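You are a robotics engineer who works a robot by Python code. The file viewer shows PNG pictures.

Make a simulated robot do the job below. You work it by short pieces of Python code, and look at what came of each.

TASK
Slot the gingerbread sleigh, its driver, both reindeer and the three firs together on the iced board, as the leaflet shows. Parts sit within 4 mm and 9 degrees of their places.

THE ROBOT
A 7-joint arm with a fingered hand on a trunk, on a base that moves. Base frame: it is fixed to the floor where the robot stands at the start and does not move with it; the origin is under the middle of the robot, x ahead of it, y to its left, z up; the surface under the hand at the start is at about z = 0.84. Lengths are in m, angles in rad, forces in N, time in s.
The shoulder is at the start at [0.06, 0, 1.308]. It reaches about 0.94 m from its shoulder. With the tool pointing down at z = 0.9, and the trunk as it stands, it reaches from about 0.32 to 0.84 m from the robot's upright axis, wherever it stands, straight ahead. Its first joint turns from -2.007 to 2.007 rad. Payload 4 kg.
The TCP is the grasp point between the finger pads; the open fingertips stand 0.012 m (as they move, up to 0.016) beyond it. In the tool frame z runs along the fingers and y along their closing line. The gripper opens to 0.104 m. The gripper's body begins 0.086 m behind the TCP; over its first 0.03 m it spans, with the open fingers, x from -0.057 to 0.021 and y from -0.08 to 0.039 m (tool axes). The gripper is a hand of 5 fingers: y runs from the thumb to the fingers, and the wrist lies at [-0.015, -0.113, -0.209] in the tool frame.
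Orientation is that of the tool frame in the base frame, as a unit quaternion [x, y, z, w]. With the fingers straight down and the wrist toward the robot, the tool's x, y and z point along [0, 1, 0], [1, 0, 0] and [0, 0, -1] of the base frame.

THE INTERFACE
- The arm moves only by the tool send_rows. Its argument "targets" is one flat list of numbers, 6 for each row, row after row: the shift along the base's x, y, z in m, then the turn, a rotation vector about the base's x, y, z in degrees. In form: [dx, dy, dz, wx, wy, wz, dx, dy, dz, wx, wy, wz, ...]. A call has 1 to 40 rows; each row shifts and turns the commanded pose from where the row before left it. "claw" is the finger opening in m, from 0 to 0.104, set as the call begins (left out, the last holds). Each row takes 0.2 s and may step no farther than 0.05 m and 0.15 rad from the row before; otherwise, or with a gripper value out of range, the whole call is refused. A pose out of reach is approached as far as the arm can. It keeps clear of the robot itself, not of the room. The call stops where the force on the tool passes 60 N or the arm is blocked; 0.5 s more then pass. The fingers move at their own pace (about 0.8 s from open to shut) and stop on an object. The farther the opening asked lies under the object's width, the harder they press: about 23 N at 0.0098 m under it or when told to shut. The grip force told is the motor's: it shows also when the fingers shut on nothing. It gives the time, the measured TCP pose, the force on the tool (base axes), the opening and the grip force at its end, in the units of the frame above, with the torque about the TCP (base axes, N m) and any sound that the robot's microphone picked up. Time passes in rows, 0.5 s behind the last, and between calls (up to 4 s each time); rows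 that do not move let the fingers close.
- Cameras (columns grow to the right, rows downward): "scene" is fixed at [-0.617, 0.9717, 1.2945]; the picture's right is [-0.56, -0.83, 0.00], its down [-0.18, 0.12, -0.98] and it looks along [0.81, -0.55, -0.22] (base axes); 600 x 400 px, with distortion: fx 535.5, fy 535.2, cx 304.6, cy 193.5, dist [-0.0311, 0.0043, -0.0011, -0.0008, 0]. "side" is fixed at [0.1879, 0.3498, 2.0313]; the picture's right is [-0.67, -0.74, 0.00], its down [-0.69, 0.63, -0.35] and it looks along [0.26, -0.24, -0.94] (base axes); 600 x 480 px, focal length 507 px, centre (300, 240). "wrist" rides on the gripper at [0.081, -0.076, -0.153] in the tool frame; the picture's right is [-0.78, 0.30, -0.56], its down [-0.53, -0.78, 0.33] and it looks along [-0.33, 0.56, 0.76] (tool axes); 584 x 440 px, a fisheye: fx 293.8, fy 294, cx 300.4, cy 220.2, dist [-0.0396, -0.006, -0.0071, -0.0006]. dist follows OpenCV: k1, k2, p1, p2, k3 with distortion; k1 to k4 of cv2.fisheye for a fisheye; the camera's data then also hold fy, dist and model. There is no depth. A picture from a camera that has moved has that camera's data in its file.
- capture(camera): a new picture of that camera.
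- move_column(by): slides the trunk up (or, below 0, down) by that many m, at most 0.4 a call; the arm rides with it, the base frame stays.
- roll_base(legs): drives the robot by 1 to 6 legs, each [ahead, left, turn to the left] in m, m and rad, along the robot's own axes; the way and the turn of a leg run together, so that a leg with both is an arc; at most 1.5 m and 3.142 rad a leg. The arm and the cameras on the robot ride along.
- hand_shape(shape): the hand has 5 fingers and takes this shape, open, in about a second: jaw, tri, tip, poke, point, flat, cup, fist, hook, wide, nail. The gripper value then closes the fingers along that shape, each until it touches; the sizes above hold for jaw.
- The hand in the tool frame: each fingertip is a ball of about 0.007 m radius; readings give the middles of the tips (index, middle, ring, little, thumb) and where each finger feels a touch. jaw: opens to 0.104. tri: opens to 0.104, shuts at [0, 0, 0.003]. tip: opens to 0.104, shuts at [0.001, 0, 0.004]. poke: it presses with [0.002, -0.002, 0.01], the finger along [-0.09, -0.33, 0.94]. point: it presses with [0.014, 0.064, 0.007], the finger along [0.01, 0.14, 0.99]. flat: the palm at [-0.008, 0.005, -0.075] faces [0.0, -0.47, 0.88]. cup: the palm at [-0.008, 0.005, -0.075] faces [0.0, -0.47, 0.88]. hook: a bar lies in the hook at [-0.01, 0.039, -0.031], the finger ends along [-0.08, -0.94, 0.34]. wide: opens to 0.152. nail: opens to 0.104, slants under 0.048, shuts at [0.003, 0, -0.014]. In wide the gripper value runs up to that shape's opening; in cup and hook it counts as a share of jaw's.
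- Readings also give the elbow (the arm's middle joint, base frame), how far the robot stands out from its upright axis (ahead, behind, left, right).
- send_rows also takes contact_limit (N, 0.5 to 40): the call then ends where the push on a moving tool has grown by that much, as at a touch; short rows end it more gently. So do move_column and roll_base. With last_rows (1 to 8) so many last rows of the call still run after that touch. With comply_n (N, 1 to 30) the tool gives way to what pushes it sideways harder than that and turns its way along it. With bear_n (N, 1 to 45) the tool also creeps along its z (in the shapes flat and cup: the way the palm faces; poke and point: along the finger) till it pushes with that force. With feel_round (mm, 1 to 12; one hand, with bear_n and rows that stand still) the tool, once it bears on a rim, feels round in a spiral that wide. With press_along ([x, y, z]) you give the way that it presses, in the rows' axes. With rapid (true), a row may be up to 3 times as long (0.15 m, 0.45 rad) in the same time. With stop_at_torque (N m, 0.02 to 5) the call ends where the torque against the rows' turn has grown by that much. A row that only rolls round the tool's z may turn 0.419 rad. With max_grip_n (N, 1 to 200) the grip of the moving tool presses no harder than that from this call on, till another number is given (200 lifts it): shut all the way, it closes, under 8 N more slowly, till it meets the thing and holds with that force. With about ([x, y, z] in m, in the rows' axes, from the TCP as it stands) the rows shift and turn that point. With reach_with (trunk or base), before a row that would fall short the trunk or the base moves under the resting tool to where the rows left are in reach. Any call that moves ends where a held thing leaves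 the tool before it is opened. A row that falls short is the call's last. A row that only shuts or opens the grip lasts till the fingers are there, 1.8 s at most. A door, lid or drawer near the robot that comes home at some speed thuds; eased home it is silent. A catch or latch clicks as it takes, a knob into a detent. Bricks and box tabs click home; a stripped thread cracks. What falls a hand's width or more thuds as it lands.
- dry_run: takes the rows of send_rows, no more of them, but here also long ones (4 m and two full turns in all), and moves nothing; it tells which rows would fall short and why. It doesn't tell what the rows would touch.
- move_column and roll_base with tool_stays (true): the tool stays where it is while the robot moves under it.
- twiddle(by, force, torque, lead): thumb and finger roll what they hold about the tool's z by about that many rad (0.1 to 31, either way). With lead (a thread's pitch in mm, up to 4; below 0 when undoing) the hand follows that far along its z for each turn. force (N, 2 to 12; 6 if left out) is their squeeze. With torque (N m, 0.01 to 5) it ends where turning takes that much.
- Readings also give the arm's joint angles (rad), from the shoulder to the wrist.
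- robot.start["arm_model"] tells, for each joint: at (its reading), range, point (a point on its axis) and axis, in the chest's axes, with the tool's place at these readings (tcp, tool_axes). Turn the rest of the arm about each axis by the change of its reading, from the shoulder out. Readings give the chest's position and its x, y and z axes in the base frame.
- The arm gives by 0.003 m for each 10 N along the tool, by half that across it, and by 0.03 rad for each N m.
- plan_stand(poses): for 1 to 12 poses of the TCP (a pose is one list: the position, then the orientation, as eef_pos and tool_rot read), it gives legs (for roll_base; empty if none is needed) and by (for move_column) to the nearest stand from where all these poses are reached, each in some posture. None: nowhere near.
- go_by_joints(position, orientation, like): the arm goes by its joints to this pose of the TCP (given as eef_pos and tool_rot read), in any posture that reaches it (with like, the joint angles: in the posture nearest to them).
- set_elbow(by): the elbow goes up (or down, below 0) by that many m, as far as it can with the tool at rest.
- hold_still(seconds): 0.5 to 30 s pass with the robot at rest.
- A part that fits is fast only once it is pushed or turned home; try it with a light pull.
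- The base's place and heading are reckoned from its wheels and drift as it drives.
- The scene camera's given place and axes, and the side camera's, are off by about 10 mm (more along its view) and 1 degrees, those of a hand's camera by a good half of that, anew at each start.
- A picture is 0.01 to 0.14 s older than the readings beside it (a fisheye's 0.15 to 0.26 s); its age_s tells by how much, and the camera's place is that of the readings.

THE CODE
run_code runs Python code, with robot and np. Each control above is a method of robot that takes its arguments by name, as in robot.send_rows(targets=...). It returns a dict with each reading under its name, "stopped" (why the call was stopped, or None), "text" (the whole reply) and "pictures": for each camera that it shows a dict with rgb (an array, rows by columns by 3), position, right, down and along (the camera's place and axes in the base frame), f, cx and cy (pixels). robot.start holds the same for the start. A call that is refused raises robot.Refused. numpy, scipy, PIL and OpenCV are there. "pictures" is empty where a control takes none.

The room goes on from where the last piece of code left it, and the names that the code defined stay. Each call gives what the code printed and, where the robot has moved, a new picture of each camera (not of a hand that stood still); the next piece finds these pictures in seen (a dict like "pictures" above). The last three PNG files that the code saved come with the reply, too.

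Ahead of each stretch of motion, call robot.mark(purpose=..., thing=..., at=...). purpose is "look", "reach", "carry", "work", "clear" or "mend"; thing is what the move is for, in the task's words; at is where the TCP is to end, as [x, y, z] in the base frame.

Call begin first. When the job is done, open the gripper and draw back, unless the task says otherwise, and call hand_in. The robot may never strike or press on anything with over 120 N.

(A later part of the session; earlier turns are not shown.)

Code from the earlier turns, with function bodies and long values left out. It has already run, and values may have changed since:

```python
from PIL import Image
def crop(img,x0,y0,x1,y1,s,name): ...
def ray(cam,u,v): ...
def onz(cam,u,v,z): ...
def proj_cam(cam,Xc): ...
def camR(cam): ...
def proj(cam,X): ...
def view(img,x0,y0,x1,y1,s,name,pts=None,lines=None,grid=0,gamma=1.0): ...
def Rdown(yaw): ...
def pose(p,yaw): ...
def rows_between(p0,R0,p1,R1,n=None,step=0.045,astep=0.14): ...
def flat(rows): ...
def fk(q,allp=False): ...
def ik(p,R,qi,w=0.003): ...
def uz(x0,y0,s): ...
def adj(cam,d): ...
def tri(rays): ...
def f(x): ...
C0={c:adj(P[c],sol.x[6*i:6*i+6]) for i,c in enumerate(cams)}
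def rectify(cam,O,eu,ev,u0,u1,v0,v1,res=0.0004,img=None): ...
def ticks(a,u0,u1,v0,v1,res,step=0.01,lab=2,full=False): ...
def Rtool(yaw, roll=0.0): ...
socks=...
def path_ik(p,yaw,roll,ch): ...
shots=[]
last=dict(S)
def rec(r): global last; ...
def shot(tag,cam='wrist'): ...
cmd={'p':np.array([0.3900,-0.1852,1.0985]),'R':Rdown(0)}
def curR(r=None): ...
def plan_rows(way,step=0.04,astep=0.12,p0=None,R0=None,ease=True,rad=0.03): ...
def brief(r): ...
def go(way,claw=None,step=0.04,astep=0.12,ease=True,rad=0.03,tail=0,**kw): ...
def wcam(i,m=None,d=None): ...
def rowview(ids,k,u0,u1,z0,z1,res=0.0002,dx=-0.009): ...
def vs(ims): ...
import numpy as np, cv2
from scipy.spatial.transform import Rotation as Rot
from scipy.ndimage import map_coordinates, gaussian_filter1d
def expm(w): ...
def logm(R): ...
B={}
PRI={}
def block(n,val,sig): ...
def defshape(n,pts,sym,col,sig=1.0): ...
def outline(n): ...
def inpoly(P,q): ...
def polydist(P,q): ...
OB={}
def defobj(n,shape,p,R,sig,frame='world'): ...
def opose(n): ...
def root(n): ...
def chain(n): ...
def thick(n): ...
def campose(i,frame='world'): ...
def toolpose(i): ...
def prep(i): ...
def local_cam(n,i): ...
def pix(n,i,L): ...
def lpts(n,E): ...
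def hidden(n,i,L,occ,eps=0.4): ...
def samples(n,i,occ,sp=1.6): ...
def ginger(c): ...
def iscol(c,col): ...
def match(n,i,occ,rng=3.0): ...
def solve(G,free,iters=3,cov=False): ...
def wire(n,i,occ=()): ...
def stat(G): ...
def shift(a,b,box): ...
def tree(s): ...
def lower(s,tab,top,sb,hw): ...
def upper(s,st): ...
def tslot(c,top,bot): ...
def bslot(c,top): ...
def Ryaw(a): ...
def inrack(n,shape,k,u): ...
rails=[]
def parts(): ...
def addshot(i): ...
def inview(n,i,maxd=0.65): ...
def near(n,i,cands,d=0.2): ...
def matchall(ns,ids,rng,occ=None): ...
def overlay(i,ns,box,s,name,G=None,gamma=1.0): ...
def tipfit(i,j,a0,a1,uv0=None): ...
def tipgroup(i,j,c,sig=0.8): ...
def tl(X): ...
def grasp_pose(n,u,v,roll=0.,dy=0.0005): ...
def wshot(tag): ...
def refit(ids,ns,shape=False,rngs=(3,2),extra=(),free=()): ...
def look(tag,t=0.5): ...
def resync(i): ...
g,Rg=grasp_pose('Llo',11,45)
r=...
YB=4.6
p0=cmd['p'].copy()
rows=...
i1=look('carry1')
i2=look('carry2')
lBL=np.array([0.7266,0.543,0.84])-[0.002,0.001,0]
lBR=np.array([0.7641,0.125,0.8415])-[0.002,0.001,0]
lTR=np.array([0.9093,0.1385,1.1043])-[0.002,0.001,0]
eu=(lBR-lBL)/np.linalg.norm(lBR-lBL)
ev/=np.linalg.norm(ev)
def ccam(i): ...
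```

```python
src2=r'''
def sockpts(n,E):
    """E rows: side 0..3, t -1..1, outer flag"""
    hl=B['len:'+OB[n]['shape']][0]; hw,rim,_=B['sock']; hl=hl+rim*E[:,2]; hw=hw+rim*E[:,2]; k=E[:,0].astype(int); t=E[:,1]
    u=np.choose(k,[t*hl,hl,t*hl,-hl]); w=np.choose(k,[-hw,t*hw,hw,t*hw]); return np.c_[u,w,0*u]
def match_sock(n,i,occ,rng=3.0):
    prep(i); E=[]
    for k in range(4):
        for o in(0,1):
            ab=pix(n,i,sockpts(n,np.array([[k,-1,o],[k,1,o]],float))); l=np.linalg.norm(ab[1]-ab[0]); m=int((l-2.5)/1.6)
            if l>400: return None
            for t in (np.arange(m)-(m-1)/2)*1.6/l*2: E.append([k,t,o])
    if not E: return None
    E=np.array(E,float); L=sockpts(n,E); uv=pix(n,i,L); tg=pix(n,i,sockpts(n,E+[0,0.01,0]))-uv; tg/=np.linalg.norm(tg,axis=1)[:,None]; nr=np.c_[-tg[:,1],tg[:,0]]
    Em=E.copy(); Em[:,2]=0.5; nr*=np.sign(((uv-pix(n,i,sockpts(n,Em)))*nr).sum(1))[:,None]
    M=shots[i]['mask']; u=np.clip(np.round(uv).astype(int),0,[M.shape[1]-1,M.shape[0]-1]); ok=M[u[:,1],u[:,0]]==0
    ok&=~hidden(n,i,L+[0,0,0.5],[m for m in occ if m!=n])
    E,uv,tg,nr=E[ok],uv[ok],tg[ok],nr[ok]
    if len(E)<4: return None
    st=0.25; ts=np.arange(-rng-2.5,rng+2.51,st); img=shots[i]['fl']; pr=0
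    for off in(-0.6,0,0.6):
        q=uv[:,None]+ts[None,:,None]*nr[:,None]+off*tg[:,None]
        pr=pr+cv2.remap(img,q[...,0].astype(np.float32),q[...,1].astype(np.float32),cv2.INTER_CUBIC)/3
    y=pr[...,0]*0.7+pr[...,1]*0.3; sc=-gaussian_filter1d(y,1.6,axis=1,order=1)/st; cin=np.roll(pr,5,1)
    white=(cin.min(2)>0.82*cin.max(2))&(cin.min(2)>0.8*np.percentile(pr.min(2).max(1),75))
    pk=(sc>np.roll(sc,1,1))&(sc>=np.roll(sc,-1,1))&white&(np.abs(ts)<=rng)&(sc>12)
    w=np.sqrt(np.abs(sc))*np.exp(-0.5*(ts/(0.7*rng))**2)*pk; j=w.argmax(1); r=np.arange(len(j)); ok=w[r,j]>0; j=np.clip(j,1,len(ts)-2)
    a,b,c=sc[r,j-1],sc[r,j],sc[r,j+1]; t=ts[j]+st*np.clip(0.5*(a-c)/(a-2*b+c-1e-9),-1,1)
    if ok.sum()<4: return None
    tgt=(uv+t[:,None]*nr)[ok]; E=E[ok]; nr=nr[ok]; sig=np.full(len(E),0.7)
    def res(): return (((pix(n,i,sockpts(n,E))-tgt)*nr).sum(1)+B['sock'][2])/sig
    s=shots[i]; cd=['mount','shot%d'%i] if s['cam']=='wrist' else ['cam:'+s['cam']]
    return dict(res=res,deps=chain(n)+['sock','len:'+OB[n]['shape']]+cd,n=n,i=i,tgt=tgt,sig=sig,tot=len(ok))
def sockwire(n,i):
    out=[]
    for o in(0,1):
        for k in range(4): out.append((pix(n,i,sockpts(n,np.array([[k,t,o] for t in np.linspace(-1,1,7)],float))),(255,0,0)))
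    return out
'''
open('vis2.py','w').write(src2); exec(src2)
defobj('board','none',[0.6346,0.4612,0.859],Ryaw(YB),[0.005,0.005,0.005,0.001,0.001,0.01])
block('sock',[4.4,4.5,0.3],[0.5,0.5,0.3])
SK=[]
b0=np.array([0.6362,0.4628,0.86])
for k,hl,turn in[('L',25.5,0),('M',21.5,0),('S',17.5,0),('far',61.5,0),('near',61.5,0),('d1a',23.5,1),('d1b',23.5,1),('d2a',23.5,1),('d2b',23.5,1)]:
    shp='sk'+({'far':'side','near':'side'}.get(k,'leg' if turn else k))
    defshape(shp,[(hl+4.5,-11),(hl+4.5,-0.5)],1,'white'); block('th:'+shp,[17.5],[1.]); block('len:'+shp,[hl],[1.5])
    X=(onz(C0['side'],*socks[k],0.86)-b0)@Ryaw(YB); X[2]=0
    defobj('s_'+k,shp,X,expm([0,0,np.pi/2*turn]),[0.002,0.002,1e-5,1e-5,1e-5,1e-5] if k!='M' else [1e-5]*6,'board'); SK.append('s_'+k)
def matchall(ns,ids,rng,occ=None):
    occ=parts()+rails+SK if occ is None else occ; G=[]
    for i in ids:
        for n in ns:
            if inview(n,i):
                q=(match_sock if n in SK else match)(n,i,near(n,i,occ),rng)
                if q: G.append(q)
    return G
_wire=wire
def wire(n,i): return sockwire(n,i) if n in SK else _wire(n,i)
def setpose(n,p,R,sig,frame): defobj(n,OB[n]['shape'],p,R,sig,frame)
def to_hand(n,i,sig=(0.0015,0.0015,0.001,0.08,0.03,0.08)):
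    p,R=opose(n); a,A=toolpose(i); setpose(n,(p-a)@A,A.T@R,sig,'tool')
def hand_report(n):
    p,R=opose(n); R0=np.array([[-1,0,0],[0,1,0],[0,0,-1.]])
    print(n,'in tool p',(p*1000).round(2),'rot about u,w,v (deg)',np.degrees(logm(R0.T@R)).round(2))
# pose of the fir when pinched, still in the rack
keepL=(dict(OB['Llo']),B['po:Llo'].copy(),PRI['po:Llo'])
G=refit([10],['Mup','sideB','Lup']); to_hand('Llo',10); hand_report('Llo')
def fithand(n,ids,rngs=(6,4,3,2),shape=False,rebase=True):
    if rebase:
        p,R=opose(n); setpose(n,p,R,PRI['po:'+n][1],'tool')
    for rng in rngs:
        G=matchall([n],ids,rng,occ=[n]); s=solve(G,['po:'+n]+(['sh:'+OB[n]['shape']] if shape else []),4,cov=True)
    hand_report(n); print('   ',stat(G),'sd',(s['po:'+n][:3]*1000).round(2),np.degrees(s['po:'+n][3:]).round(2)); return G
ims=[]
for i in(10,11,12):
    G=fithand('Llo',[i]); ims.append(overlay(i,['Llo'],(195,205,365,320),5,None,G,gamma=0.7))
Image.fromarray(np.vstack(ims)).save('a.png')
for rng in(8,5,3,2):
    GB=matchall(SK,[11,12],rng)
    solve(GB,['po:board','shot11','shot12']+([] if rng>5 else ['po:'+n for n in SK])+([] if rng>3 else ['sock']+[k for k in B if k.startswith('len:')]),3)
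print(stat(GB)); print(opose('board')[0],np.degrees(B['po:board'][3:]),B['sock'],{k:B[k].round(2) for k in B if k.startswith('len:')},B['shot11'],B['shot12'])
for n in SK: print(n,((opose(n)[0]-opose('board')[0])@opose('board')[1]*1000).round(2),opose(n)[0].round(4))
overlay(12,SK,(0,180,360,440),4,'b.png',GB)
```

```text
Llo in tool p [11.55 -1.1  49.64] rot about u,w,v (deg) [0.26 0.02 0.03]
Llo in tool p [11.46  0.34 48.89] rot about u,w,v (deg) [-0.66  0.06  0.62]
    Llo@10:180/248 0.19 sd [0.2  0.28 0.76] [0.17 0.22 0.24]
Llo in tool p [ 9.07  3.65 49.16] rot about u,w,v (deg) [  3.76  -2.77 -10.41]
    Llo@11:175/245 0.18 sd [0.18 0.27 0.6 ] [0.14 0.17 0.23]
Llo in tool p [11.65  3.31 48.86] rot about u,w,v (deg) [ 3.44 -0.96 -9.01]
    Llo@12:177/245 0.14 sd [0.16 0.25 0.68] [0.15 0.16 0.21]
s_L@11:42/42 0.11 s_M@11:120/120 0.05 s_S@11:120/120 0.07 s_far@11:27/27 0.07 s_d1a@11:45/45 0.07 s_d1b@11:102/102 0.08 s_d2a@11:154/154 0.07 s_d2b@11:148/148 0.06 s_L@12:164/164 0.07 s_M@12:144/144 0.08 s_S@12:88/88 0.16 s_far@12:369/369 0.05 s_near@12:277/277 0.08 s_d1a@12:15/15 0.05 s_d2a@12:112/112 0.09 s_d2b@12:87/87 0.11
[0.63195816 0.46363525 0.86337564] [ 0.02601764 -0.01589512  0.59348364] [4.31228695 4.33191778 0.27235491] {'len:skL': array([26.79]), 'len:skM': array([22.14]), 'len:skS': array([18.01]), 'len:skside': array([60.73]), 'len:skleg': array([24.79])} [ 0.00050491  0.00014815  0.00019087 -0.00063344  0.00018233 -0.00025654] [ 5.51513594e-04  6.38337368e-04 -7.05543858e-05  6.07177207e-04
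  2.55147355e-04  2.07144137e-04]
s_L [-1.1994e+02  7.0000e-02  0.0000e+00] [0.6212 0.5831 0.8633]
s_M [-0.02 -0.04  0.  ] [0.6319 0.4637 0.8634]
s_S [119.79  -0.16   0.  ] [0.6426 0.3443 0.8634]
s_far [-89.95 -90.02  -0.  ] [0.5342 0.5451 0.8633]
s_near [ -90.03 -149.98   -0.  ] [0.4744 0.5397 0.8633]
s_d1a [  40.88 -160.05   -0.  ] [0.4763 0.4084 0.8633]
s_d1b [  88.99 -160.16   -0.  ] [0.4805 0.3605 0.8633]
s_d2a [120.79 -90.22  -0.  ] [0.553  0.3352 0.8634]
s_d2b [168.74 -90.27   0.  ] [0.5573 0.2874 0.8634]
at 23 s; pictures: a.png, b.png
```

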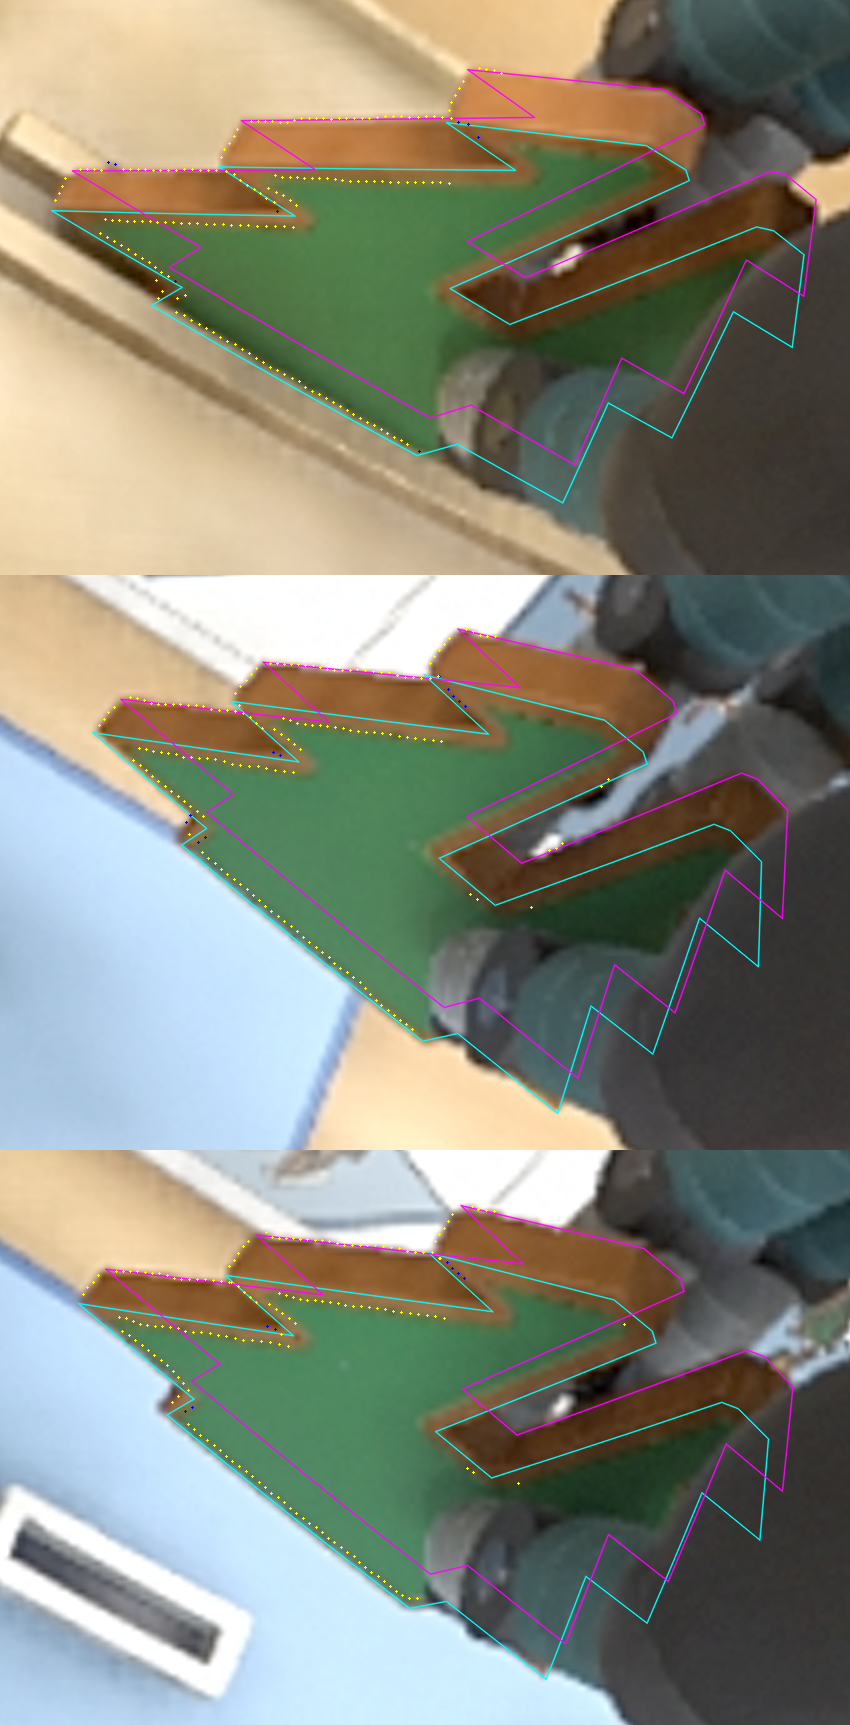

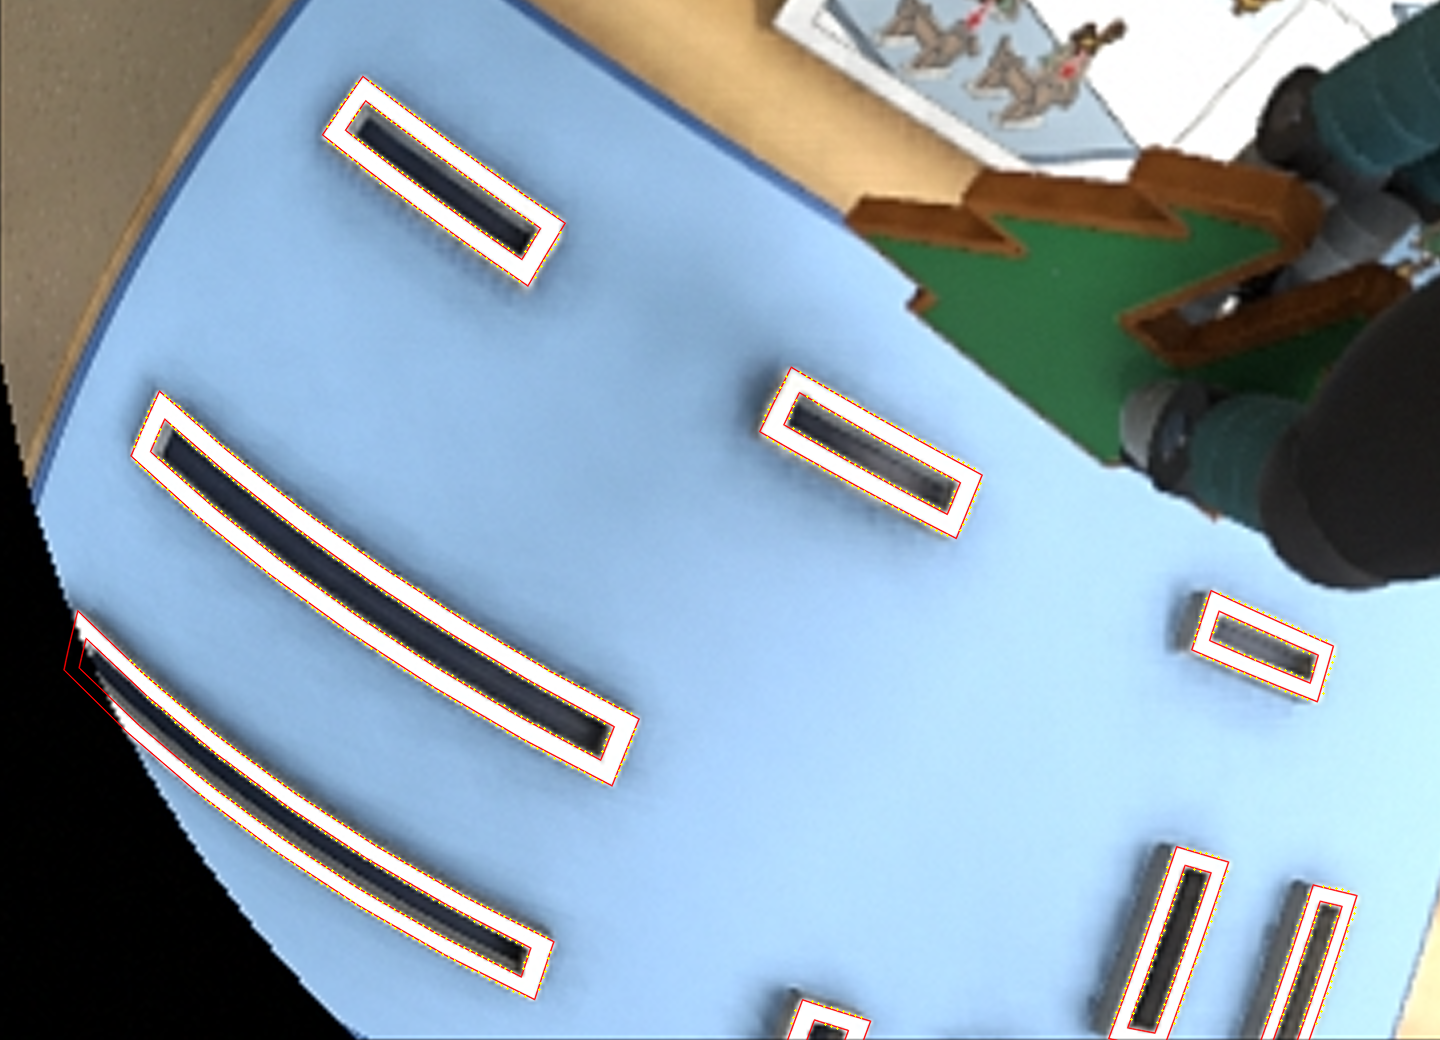

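```python
src=open('vis.py').read()
src=src.replace("""        k=np.array([345,195.]); cap(t[0]""","""        cv2.fillPoly(m,[np.array([(375,160),(410,163),(470,200),(530,262),(584,262),(584,440),(452,440),(450,390),(410,340),(385,240)],np.int32)],1); m[:3]=1; m[-3:]=1; m[:,:3]=1; m[:,-3:]=1; s['mask_t']=m.copy()
        k=np.array([345,195.]); cap(t[0]""")
src=src.replace("cap(t[4],mid,15,22); cap(mid,mid+(base-mid)*0.35,24,44); cap(mid+(base-mid)*0.35,base,44,40)","cap(t[4]+[2,1],mid,14,20); cap(mid+[12,0],mid+(base-mid)*0.5,22,40); cap(mid+(base-mid)*0.5,base,40,38)")
src=src.replace("mid=t[4]+(base-t[4])*0.33+[0,s.get('thumbdy',18)]","mid=t[4]+(base-t[4])*0.27+[0,14]")
src=src.replace("M=shots[i]['mask']; u=np.clip(np.round(uv)","M=shots[i]['mask_t' if (root(n)=='tool' and 'mask_t' in shots[i]) else 'mask']; u=np.clip(np.round(uv)")
src=src.replace("def wire(n,i,occ=()):","def _wire(n,i,occ=()):")
src=src.replace("""        block('shot%d'%i,np.zeros(6),[0.0007]*3+[0.0012]*3)""","""        if 'shot%d'%i not in B: block('shot%d'%i,np.zeros(6),[0.0007]*3+[0.0012]*3)""")
open('vis.py','w').write(src); exec(src)
for i in range(len(shots)): shots[i].pop('R0'); prep(i)
def touch(r): return [l for l in r['text'].split('\n') if l.startswith('touch')]
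print(shots[12]['read']['fingertips'])
for k in range(2):
    i=look('rest',1.5); print(last['fingertips'],touch(last),last['grip_force'],last['eef_pos'])
ims=[]
for i in(10,11,12,13,14):
    if i==10: setpose('Llo',[0.0115,0.0003,0.049],np.array([[-1,0,0],[0,1,0],[0,0,-1.]]),PRI['po:Llo'][1],'tool')
    G=fithand('Llo',[i])
a=overlay(14,['Llo'],(195,185,425,345),5,None,G,gamma=0.7)
m=view(np.dstack([shots[14]['mask_t']*255]*3),195,185,425,345,5,None)[...,0]>128; a[m]=a[m]*0.7+[60,0,0]; Image.fromarray(a).save('a.png')
```

```text
[[0.0095, 0.0088, 0.0044], [-0.0079, 0.0063, 0.0027], [-0.0253, -0.0042, -0.0652], [-0.0381, -0.0059, -0.0714], [0.0008, -0.0091, 0.0028]]
[[0.0095, 0.0088, 0.0044], [-0.0079, 0.0063, 0.0027], [-0.0253, -0.0042, -0.0652], [-0.0381, -0.0059, -0.0714], [0.0008, -0.0091, 0.0028]] ['touch: [[0.01, 0.0043, 0.0034], [-0.0069, 0.0024, 0.003], -, -, [0.0013, -0.0036, 0.0033]]'] 14.0 [0.6423, 0.4468, 0.9715]
[[0.009, 0.0079, 0.0025], [-0.0083, 0.0061, 0.0047], [-0.0253, -0.0042, -0.0652], [-0.0381, -0.0059, -0.0714], [0.0003, -0.0091, 0.0027]] ['touch: [[0.0094, 0.0042, 0.0034], [-0.0075, 0.0017, 0.0039], -, -, [0.001, -0.0036, 0.0024]]'] 14.0 [0.6423, 0.4468, 0.9715]
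Llo in tool p [11.15 -0.39 47.04] rot about u,w,v (deg) [-0.18 -0.58 -0.2 ]
    Llo@10:363/445 0.18 sd [0.17 0.13 0.34] [0.1  0.14 0.15]
Llo in tool p [ 9.07  3.6  48.75] rot about u,w,v (deg) [  3.89  -2.89 -10.23]
    Llo@11:324/410 0.19 sd [0.14 0.16 0.37] [0.1  0.13 0.17]
Llo in tool p [11.76  3.45 48.99] rot about u,w,v (deg) [ 3.4  -0.8  -8.68]
    Llo@12:343/423 0.19 sd [0.13 0.14 0.37] [0.11 0.12 0.16]
Llo in tool p [11.79  3.5  49.14] rot about u,w,v (deg) [ 3.37 -0.73 -8.64]
    Llo@13:344/423 0.17 sd [0.14 0.14 0.37] [0.1  0.12 0.16]
Llo in tool p [12.94  1.27 49.13] rot about u,w,v (deg) [ 1.19  1.33 -4.9 ]
    Llo@14:356/441 0.20 sd [0.14 0.13 0.36] [0.11 0.13 0.15]
at 26 s; pictures: scene, wrist, side, a.png
```

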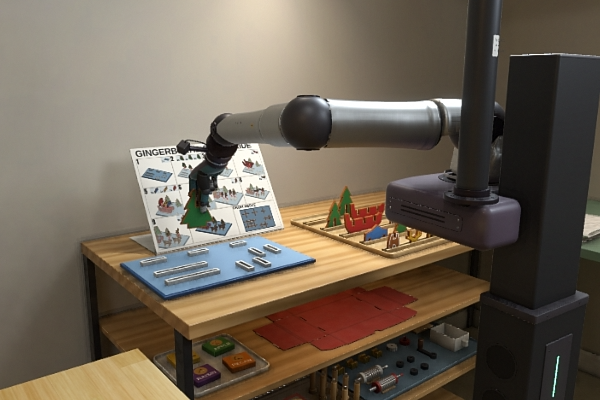

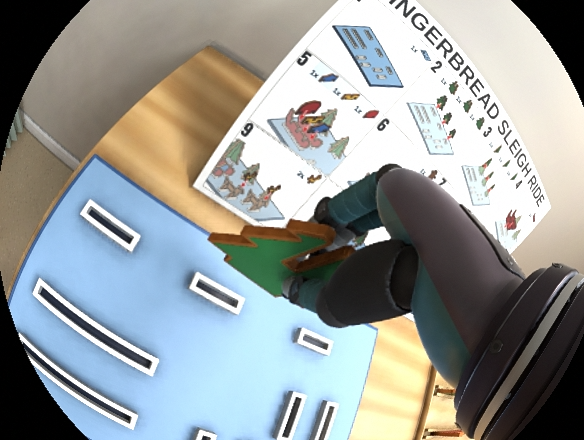

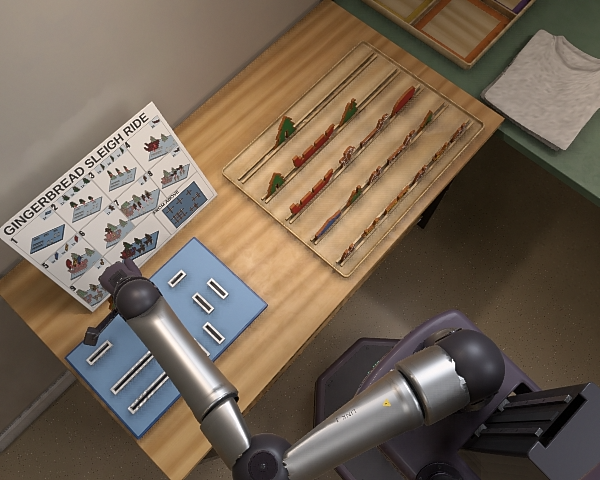

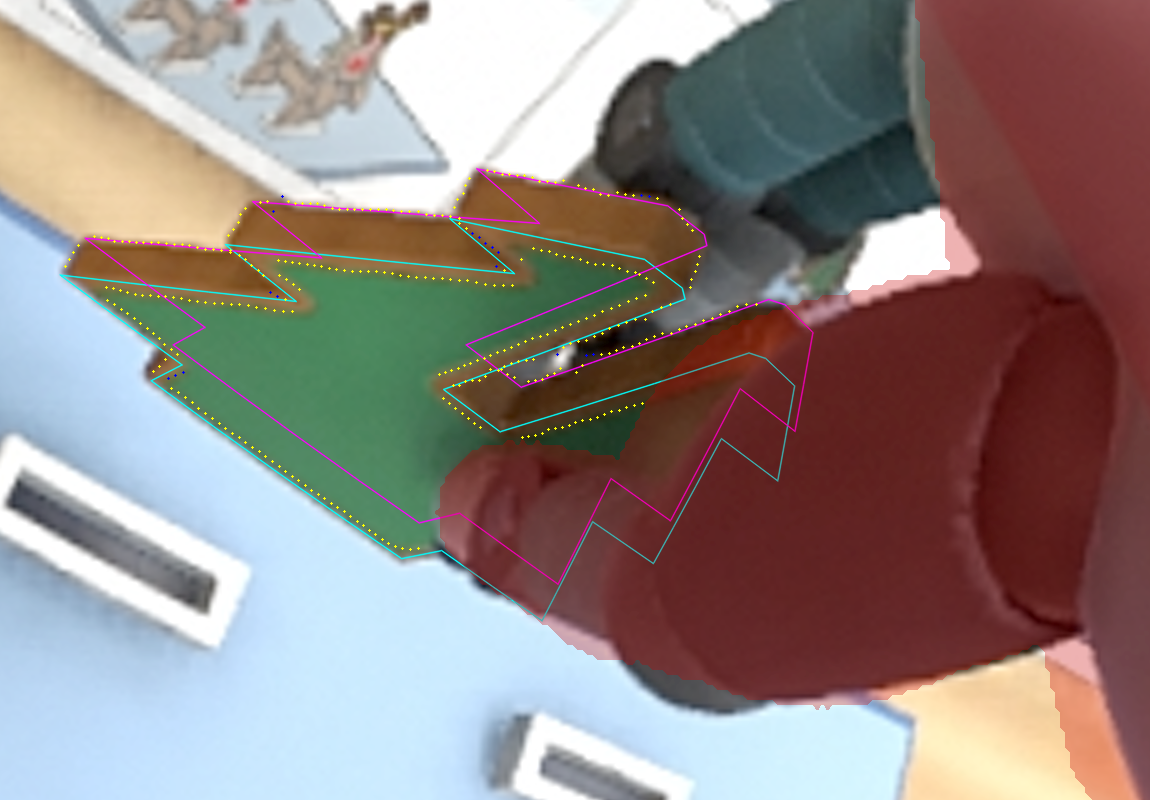

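```python
for k in range(8):
    i=look('rest',0.6); print(last['clock'],np.array(last['fingertips'])[[0,1,4]].ravel()*1000,last['grip_force'],last['finger_gap'])
    G=fithand('Llo',[i],rngs=(5,3,2))
```

```text
26.6 [ 9.3  9.1  4.3 -8.5  6.3  4.2  0.3 -9.1  2.7] 14.4 0.0008
Llo in tool p [13.    1.27 49.1 ] rot about u,w,v (deg) [ 1.18  1.37 -4.83]
    Llo@15:356/442 0.18 sd [0.14 0.14 0.36] [0.1  0.13 0.15]
27.2 [  9.1   8.1   4.2 -10.9   7.    3.4   0.3  -9.1   2.7] 13.8 0.0006
Llo in tool p [10.98  0.34 49.4 ] rot about u,w,v (deg) [ 0.14 -0.24 -5.16]
    Llo@16:353/440 0.19 sd [0.15 0.14 0.35] [0.11 0.13 0.15]
27.8 [  9.1   8.1   4.2 -10.9   7.    3.4   0.3  -9.1   2.7] 13.6 0.0006
Llo in tool p [10.93  0.33 49.35] rot about u,w,v (deg) [ 0.16 -0.31 -5.22]
    Llo@17:352/440 0.19 sd [0.14 0.14 0.35] [0.11 0.13 0.15]
28.4 [ 9.1  8.1  4.2 -9.4  5.6  4.   0.3 -9.1  2.7] 13.5 0.0006
Llo in tool p [10.95  0.34 49.38] rot about u,w,v (deg) [ 0.14 -0.27 -5.16]
    Llo@18:353/439 0.18 sd [0.14 0.14 0.35] [0.11 0.13 0.15]
29.0 [ 8.9  7.4  4.  -7.4  6.8  3.6  0.3 -9.1  2.7] 14.4 0.0002
Llo in tool p [12.57 -0.89 49.33] rot about u,w,v (deg) [0.28 0.47 0.1 ]
    Llo@19:357/439 0.18 sd [0.14 0.14 0.35] [0.1  0.13 0.14]
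29.6 [  9.2   6.5   2.   -7.4   6.8   3.6   0.1 -10.6   4.4] 14.1 0.0001
Llo in tool p [13.19  0.47 48.77] rot about u,w,v (deg) [ 2.55  1.41 -0.11]
    Llo@20:334/431 0.17 sd [0.16 0.14 0.38] [0.1  0.14 0.14]
30.2 [  9.2   6.5   2.   -6.7   7.    2.    0.1 -10.6   4.4] 14.5 0.0003
Llo in tool p [13.29  0.73 48.59] rot about u,w,v (deg) [ 2.55  1.35 -1.04]
    Llo@21:350/432 0.18 sd [0.16 0.13 0.37] [0.1  0.14 0.14]
30.8 [ 9.6  7.9  3.  -5.5  5.7  3.   0.7 -9.5  4.3] 13.9 0.0003
Llo in tool p [13.08  1.72 48.76] rot about u,w,v (deg) [ 3.33  0.42 -3.08]
    Llo@22:335/428 0.18 sd [0.16 0.13 0.38] [0.1  0.14 0.15]
at 31 s; pictures: scene, wrist, side
```

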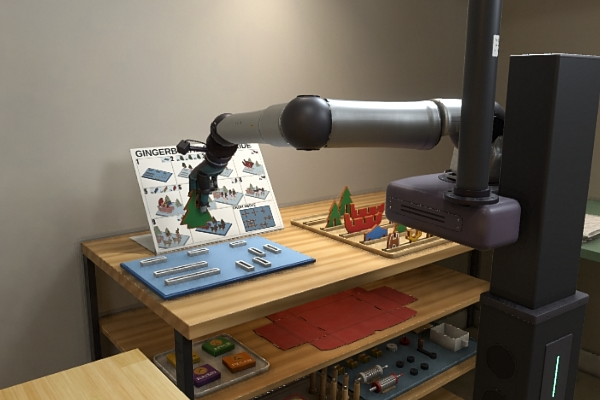

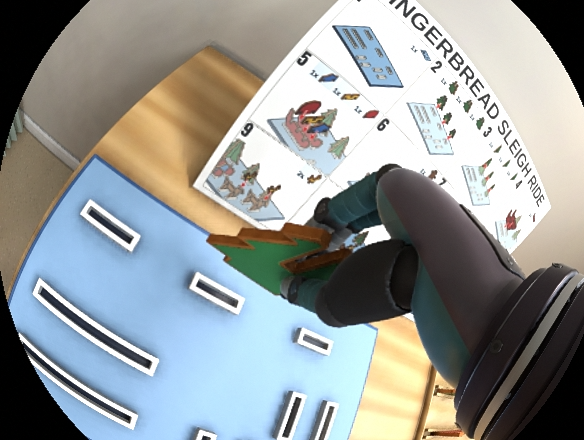

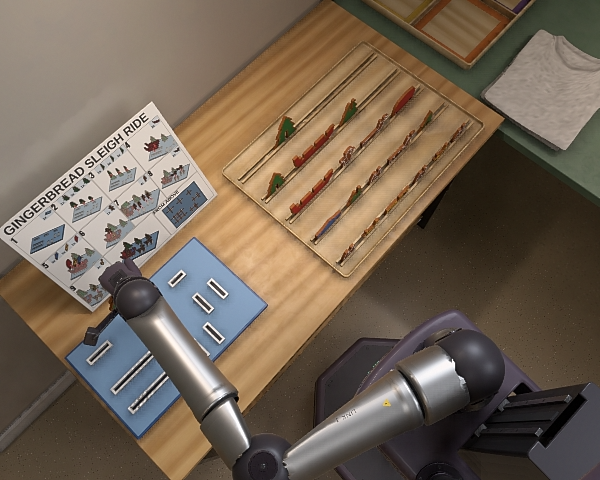

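```python
r=rec(robot.send_rows(targets=[0]*6,max_grip_n=200)); brief(r)
for k in range(7):
    i=look('rest',0.6); print(last['clock'],np.array(last['fingertips'])[[0,1,4]].ravel()*1000,last['grip_force'],last['finger_gap'])
    G=fithand('Llo',[i],rngs=(6,4,3,2))
```

```text
t 31.5 pos [0.6423, 0.4468, 0.9715] err [ 2.3 -3.2  1.5] rot err [ 0.08 -0.08 -0.06] F [1.2, -0.1, 0.1] T [-0.01, -0.02, 0.02] gap 0.0 grip 22.8 | stopped: None
     ['mean force: [-0.02, -0.2, -0.1]', 'touch: [[0.0096, 0.0036, 0.0043], [-0.0095, 0.0012, 0.0026], -, -, [0.0001, -0.0046, 0.0031]]', "joints allow a turn about the tool's z of: [0.0, -2.094]"]
32.1 [ 7.3  8.9  3.9 -9.5  4.7  3.2  0.3 -9.2  4.2] 23.0 0.0
Llo in tool p [11.6   4.4  51.05] rot about u,w,v (deg) [ 5.91 -2.43 -9.86]
    Llo@23:210/411 0.52 sd [0.33 0.25 0.68] [0.14 0.21 0.26]
32.7 [ 7.3  8.9  3.9 -9.5  4.7  3.2  0.3 -9.2  4.2] 22.8 0.0
Llo in tool p [ 9.71  3.17 49.82] rot about u,w,v (deg) [ 2.53 -2.02 -9.81]
    Llo@24:335/417 0.19 sd [0.14 0.13 0.38] [0.11 0.13 0.17]
33.3 [ 6.4  7.9  3.9 -9.5  4.7  3.2  0.3 -9.2  4.2] 23.2 0.0
Llo in tool p [ 9.72  3.06 49.55] rot about u,w,v (deg) [ 2.59 -2.09 -9.78]
    Llo@25:338/420 0.19 sd [0.14 0.15 0.37] [0.11 0.13 0.16]
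33.9 [ 6.4  7.9  3.9 -8.6  5.9  3.3  1.3 -9.3  3.1] 23.4 0.0
Llo in tool p [ 9.75  2.98 49.56] rot about u,w,v (deg) [ 2.6  -1.92 -9.15]
    Llo@26:338/419 0.19 sd [0.14 0.14 0.37] [0.11 0.12 0.16]
34.5 [ 6.4  7.9  3.9 -8.6  5.9  3.3  1.3 -9.3  3.1] 23.0 0.0
Llo in tool p [ 9.75  2.99 49.56] rot about u,w,v (deg) [ 2.61 -1.94 -9.15]
    Llo@27:334/419 0.19 sd [0.15 0.14 0.37] [0.11 0.13 0.16]
35.1 [ 6.4  7.9  3.9 -8.6  5.9  3.3  0.4 -8.6  2.8] 23.4 0.0
Llo in tool p [ 9.7   2.81 49.58] rot about u,w,v (deg) [ 2.49 -1.77 -8.27]
    Llo@28:339/428 0.21 sd [0.14 0.15 0.37] [0.11 0.13 0.16]
35.7 [ 6.4  7.9  3.9 -8.6  5.9  3.3  0.4 -8.6  2.8] 22.9 0.0
Llo in tool p [ 9.66  2.85 49.69] rot about u,w,v (deg) [ 2.5  -1.78 -8.3 ]
    Llo@29:339/429 0.19 sd [0.14 0.14 0.37] [0.11 0.13 0.16]
at 36 s; pictures: scene, wrist, side
```

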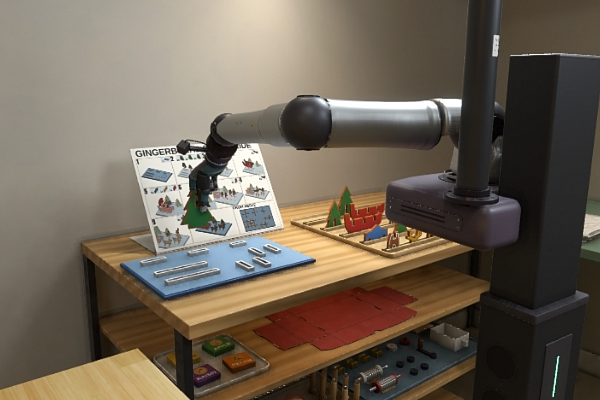

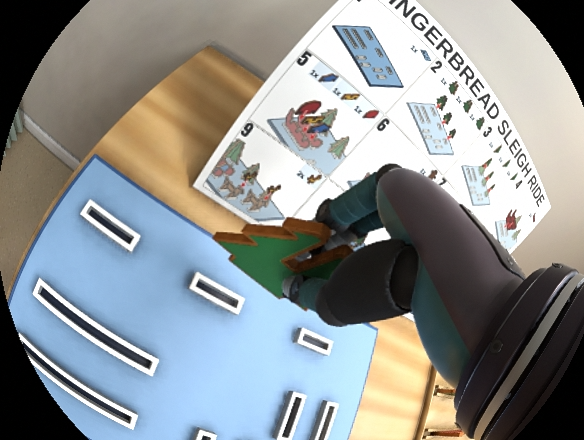

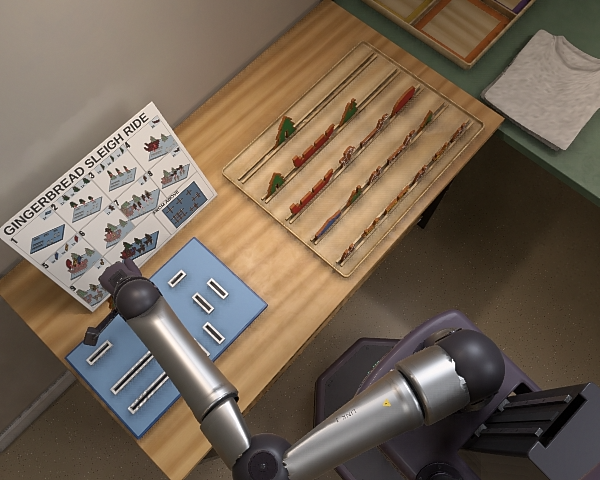

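```python
def tool_for(n,pT,RT):
    p,R=opose(n); A=RT@R.T; return pT-A@p,A
def sock_target(s,h):
    p,R=opose(s); return p+R@[0,0,h],R
def qof(R): return [float(x) for x in Rot.from_matrix(R).as_quat()]
def dry(way,**kw):
    rows,_,_=plan_rows(way,**kw); t=robot.dry_run(targets=flat(rows))['text'].split('\n')[0]; print('dry:',t); return t.startswith('every row')
GB=matchall(SK,[29],3); solve(GB,['shot29'],3); resync(29)
a,A=tool_for('Llo',*sock_target('s_L',0.015)); print(a,np.degrees(logm(A@Rtool(5.19).T)))
dry([(a+[0,-0.02,0.02],A),(a,A)])
a2,A2=tool_for('Llo',*sock_target('s_L',-0.012)); dry([(a+[0,-0.02,0.02],A),(a,A),(a2,A2)])
ch=np.array(last['chest position']); print(ch,last['joint angles'])
for qi in(np.array(last['joint angles']),np.array([-0.9,1.3,-0.2,0.8,-0.5,0.6,1.1]),np.array([-0.5,1.3,0.6,0.8,-1.3,0.6,1.5])):
    print(ik(a-ch,A,qi))
```

```text
[0.62300919 0.5718783  0.9277538 ] [1.52913051 2.62545009 8.30664505]
dry: would fall short: row 1, 2, 3, 4, 5 (row 1: joint 7 at its end (1 is at the shoulder); short by 0.011 m and 0.017 rad; another posture of the arm reaches the last pose; with reach_with the robot looks for a place from which the rows are in reach)
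dry: would fall short: row 1, 2, 3, 4, 5 (row 1: joint 7 at its end (1 is at the shoulder); short by 0.006 m and 0.0 rad; another posture of the arm reaches the last pose; with reach_with the robot looks for a place from which the rows are in reach)
[0.0212 0.0934 1.2105] [-1.278, 1.539, -1.443, 1.302, -1.55, -0.813, 3.005]
(array([-1.25418875,  1.55146167, -1.29166598,  1.0610828 , -1.57007562,
       -0.71811496,  3.00197   ]), np.float64(0.025345002447555477))
(array([-0.7974807 ,  1.21707602, -0.06202839,  0.9339892 , -0.47737533,
        0.49961692,  0.93226693]), np.float64(1.9448085839956824e-05))
(array([-0.51164345,  1.29205891,  0.59743505,  0.93410463, -1.30312923,
        0.72076886,  1.24168427]), np.float64(1.829710179966056e-05))
at 36 s; pictures: scene, wrist, side
```

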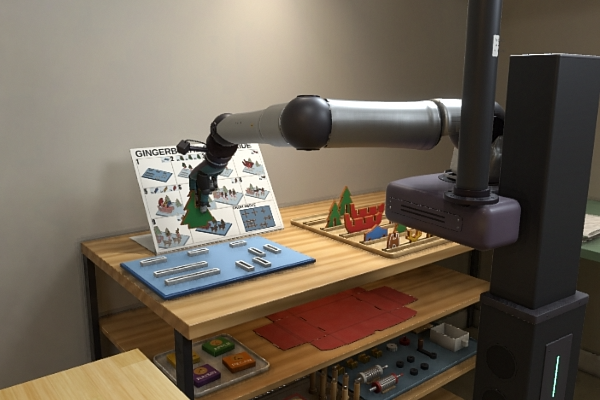

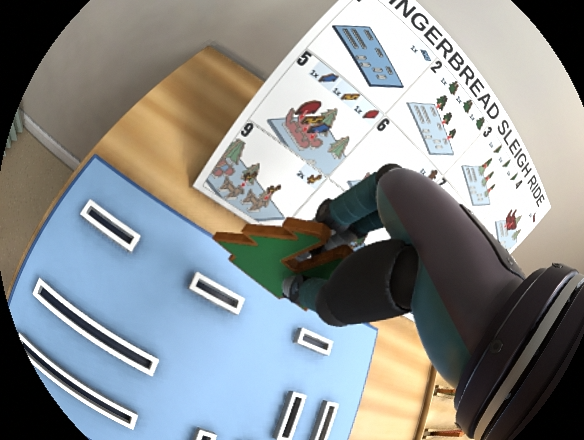

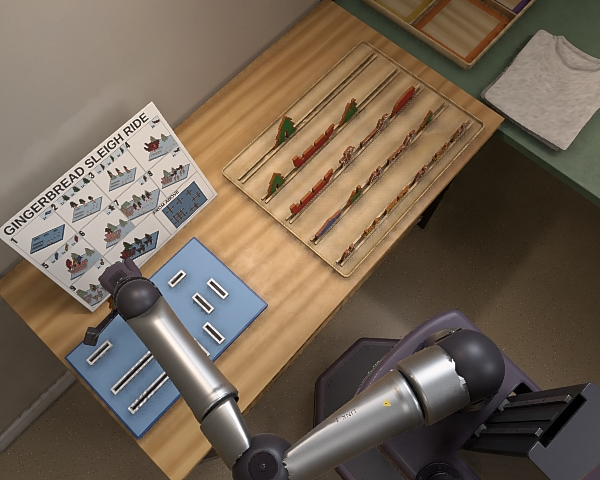

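```python
nl=np.cross(eu,ev); nl*=np.sign(-nl[0])
def simjoint(qa,qb,n=None):
    lo=9; dl=9; 
    for s in np.linspace(0,1,9):
        q=qa+(qb-qa)*s; p,R=fk(q); p=p+ch
        pts=np.array([[0,0,0.012],[0,0.045,-0.04],[0,0.04,-0.09],[0.08,-0.076,-0.153]])
        if n: 
            a_,A_=opose(n); P_=outline(OB[n]['shape'])/1000; pts=np.vstack([pts,np.c_[P_[:,0],0*P_[:,0],P_[:,1]]@A_.T+a_])
        W=pts@R.T+p; print(round(s,2),p.round(3),np.degrees(logm(R@Rtool(5).T)).round(0),'low',W[:,2].min().round(3),'leaflet',((W-lBL)@nl).min().round(3))
qa=np.array(last['joint angles'])
for tgt,qi in (([0.61,0.56,0.985],[-0.9,1.3,-0.2,0.8,-0.5,0.6,1.1]),([0.61,0.56,0.985],[-1.1,1.3,-0.6,0.9,0.0,0.6,1.1])):
    qb,e=ik(np.array(tgt)-ch,A,np.array(qi)); print(qb.round(2),e); simjoint(qa,qb,'Llo')
```

```text
[-0.8   1.06 -0.05  1.06 -0.47  0.52  0.91] 2.642475754949566e-05
0.0 [0.641 0.447 0.973] [ 0. -0. -0.] low 0.923 leaflet 0.114
0.12 [0.658 0.47  0.954] [ 5. -3.  7.] low 0.904 leaflet 0.091
0.25 [0.673 0.49  0.946] [ 8. -8. 10.] low 0.896 leaflet 0.068
0.38 [0.686 0.505 0.944] [  9. -13.  11.] low 0.895 leaflet 0.052
0.5 [0.693 0.514 0.946] [  9. -15.   9.] low 0.898 leaflet 0.045
0.62 [0.691 0.52  0.95 ] [  7. -16.   7.] low 0.902 leaflet 0.048
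0.75 [0.677 0.528 0.955] [  5. -12.   5.] low 0.907 leaflet 0.064
0.88 [0.65  0.541 0.965] [ 3. -6.  5.] low 0.916 leaflet 0.095
1.0 [0.61  0.56  0.985] [2. 3. 8.] low 0.936 leaflet 0.146
[-0.94  1.09 -0.34  1.06 -0.03  0.49  0.66] 4.15077489916792e-05
0.0 [0.641 0.447 0.973] [ 0. -0. -0.] low 0.923 leaflet 0.114
0.12 [0.66  0.483 0.97 ] [ 6. -5.  8.] low 0.92 leaflet 0.094
0.25 [0.68  0.509 0.976] [  9. -12.  13.] low 0.927 leaflet 0.072
0.38 [0.697 0.523 0.985] [ 11. -18.  13.] low 0.938 leaflet 0.057
0.5 [0.708 0.526 0.992] [ 10. -22.  10.] low 0.946 leaflet 0.049
0.62 [0.708 0.524 0.992] [  7. -22.   6.] low 0.946 leaflet 0.05
0.75 [0.692 0.526 0.987] [  4. -17.   4.] low 0.94 leaflet 0.063
0.88 [0.659 0.537 0.982] [ 2. -8.  4.] low 0.933 leaflet 0.093
1.0 [0.61  0.56  0.985] [2. 3. 8.] low 0.936 leaflet 0.146
at 36 s; pictures: none, as the robot has not moved
```

```python
def goj(p,R,like):
    r=rec(robot.go_by_joints(position=[float(x) for x in p],orientation=qof(R),like=[float(x) for x in like]))
    cmd['p']=np.array(p,float); cmd['R']=R
    if r['stopped']: cmd['p']=np.array(r['eef_pos']); cmd['R']=curR(r)
    brief(r); print(r['joint angles']); return r
def rel(n,i,pT,RT,show=True):
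    a,A=toolpose(i); p,R=opose(n); p=a+A@p; R=A@R
    d=(p-pT)@RT*1000; w=np.degrees(logm(RT.T@R))
    if show: print('REL',n,'offset u,w,v mm',d.round(2),'rot deg',w.round(2))
    return d,w
r=goj([0.61,0.56,0.98],A,qb)
if not r['stopped'] and dry([(a,A)]):
    go([(a,A)],step=0.025)
    i=look('Llo_hover'); G=fithand('Llo',[i])
    for rng in(4,2): GB=matchall(SK,[i],rng); solve(GB,['shot%d'%i],3)
    print(stat(GB),(B['shot%d'%i]*1000).round(2)); rel('Llo',i,*sock_target('s_L',0))
    overlay(i,['Llo','s_L','s_M'],(170,190,400,370),5,'a.png',G+GB,gamma=0.8)
```

```text
Traceback (most recent call last):
  File "code31", line 12, in <module>
    r=goj([0.61,0.56,0.98],A,qb)
  File "code31", line 3, in goj
    r=rec(robot.go_by_joints(position=[float(x) for x in p],orientation=qof(R),like=[float(x) for x in like]))
          ~~~~~~~~~~~~~~~~~~^^^^^^^^^^^^^^^^^^^^^^^^^^^^^^^^^^^^^^^^^^^^^^^^^^^^^^^^^^^^^^^^^^^^^^^^^^^^^^^^^
Refused: it found no way there; nothing moved
at 36 s; pictures: scene, wrist, side
```

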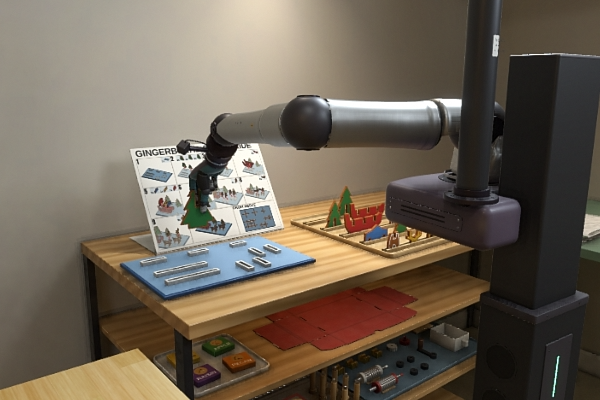

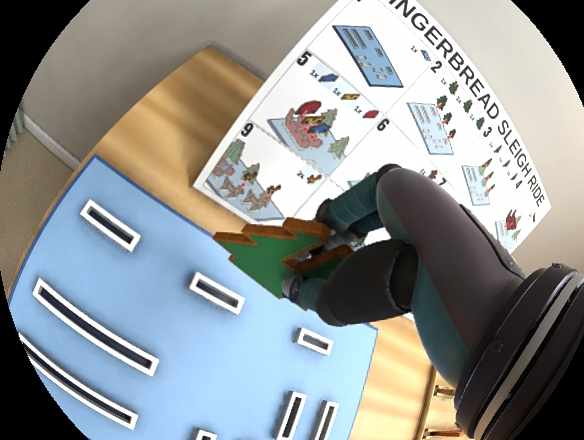

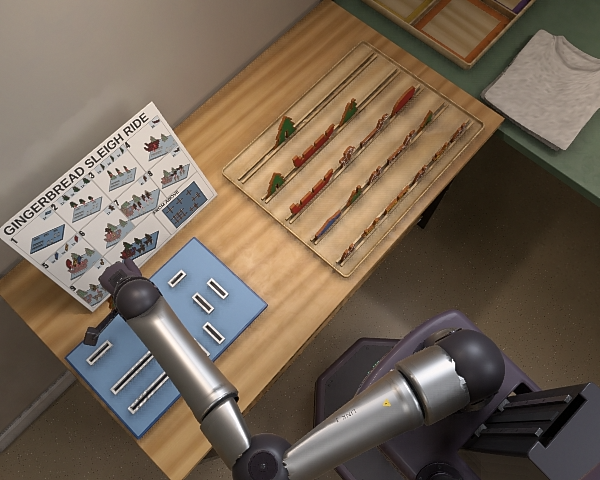

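```python
for tgt,qi in (([0.58,0.55,1.03],[-0.9,1.3,-0.2,0.8,-0.5,0.6,1.1]),([0.58,0.55,1.03],[-0.5,1.3,0.5,0.9,-1.3,0.6,1.5])):
    qb_,e=ik(np.array(tgt)-ch,A,np.array(qi)); print(qb_.round(2),e); simjoint(qa,qb_,'Llo')
for way in ([([0.63,0.45,1.0],A)],[([0.60,0.47,1.0],A)],[([0.58,0.55,1.03],A)],[([0.62,0.52,0.96],A)]):
    rows,_,_=plan_rows(way); print(robot.dry_run(targets=flat(rows))['text'].split('\n')[0])
print(robot.plan_stand(poses=[list(a)+qof(A)])['text'])
```

```text
[-0.83  0.91 -0.07  1.21 -0.47  0.54  0.93] 3.367900408885256e-05
0.0 [0.641 0.447 0.973] [ 0. -0. -0.] low 0.923 leaflet 0.114
0.12 [0.658 0.468 0.964] [ 5. -4.  6.] low 0.914 leaflet 0.095
0.25 [0.674 0.485 0.963] [ 9. -9.  9.] low 0.913 leaflet 0.076
0.38 [0.685 0.496 0.969] [ 11. -13.   9.] low 0.919 leaflet 0.065
0.5 [0.69  0.503 0.976] [ 10. -16.   7.] low 0.928 leaflet 0.063
0.62 [0.683 0.509 0.984] [  9. -16.   4.] low 0.936 leaflet 0.072
0.75 [0.663 0.517 0.993] [  6. -12.   3.] low 0.944 leaflet 0.094
0.88 [0.629 0.531 1.007] [ 3. -6.  4.] low 0.957 leaflet 0.134
1.0 [0.58 0.55 1.03] [2. 3. 8.] low 0.981 leaflet 0.194
[-0.46  1.    0.62  1.21 -1.22  0.78  1.28] 2.0380202952251804e-05
0.0 [0.641 0.447 0.973] [ 0. -0. -0.] low 0.923 leaflet 0.114
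0.12 [0.654 0.436 0.922] [ 3. -0.  3.] low 0.872 leaflet 0.082
0.25 [0.657 0.438 0.884] [ 5. -1.  4.] low 0.834 leaflet 0.061
0.38 [0.653 0.45  0.863] [ 7. -3.  5.] low 0.813 leaflet 0.053
0.5 [0.645 0.469 0.86 ] [ 7. -4.  4.] low 0.809 leaflet 0.056
0.62 [0.635 0.493 0.876] [ 6. -4.  3.] low 0.825 leaflet 0.07
0.75 [0.621 0.516 0.91 ] [ 5. -3.  3.] low 0.86 leaflet 0.098
0.88 [0.603 0.537 0.962] [ 3. -0.  5.] low 0.913 leaflet 0.139
1.0 [0.58 0.55 1.03] [2. 3. 8.] low 0.981 leaflet 0.194
every row is in reach
every row is in reach
would fall short: row 2, 3, 4 (row 2: joint 7 at its end (1 is at the shoulder); short by 0.033 m and 0.035 rad; another posture of the arm reaches the last pose; with reach_with the robot looks for a place from which the rows are in reach)
every row is in reach
legs: [[0.0, 0.15, 0.0]]
by: 0.0
at 36 s; pictures: scene, wrist, side
```

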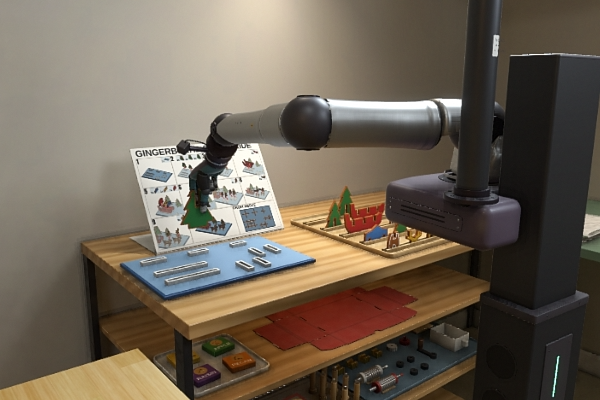

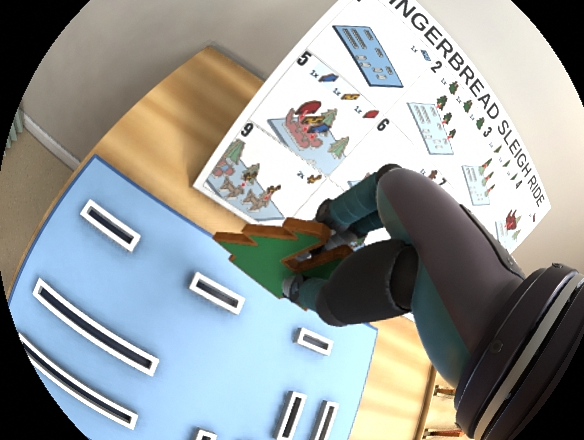

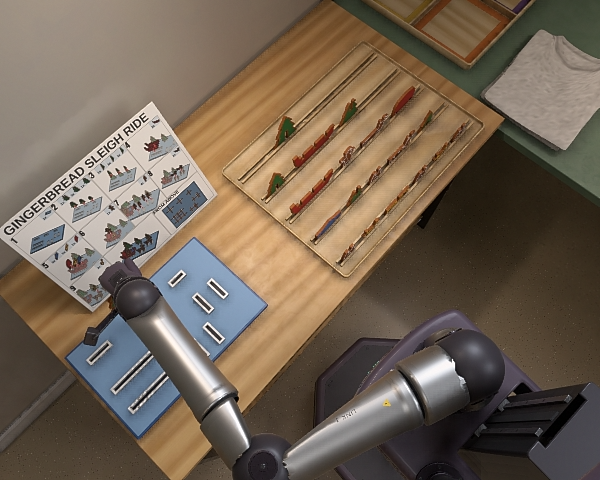

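```python
qb_,e=ik(np.array([0.59,0.56,1.01])-ch,A,np.array([-1.0,1.1,-0.4,1.1,-0.2,0.55,0.8])); print(qb_.round(2))
try:
    r=goj([0.59,0.56,1.01],A,qb_)
except robot.Refused as e_: print('refused',e_)
```

```text
[-0.95  1.   -0.29  1.14 -0.14  0.5   0.74]
refused it found no way there; nothing moved
at 36 s; pictures: scene, wrist, side
```

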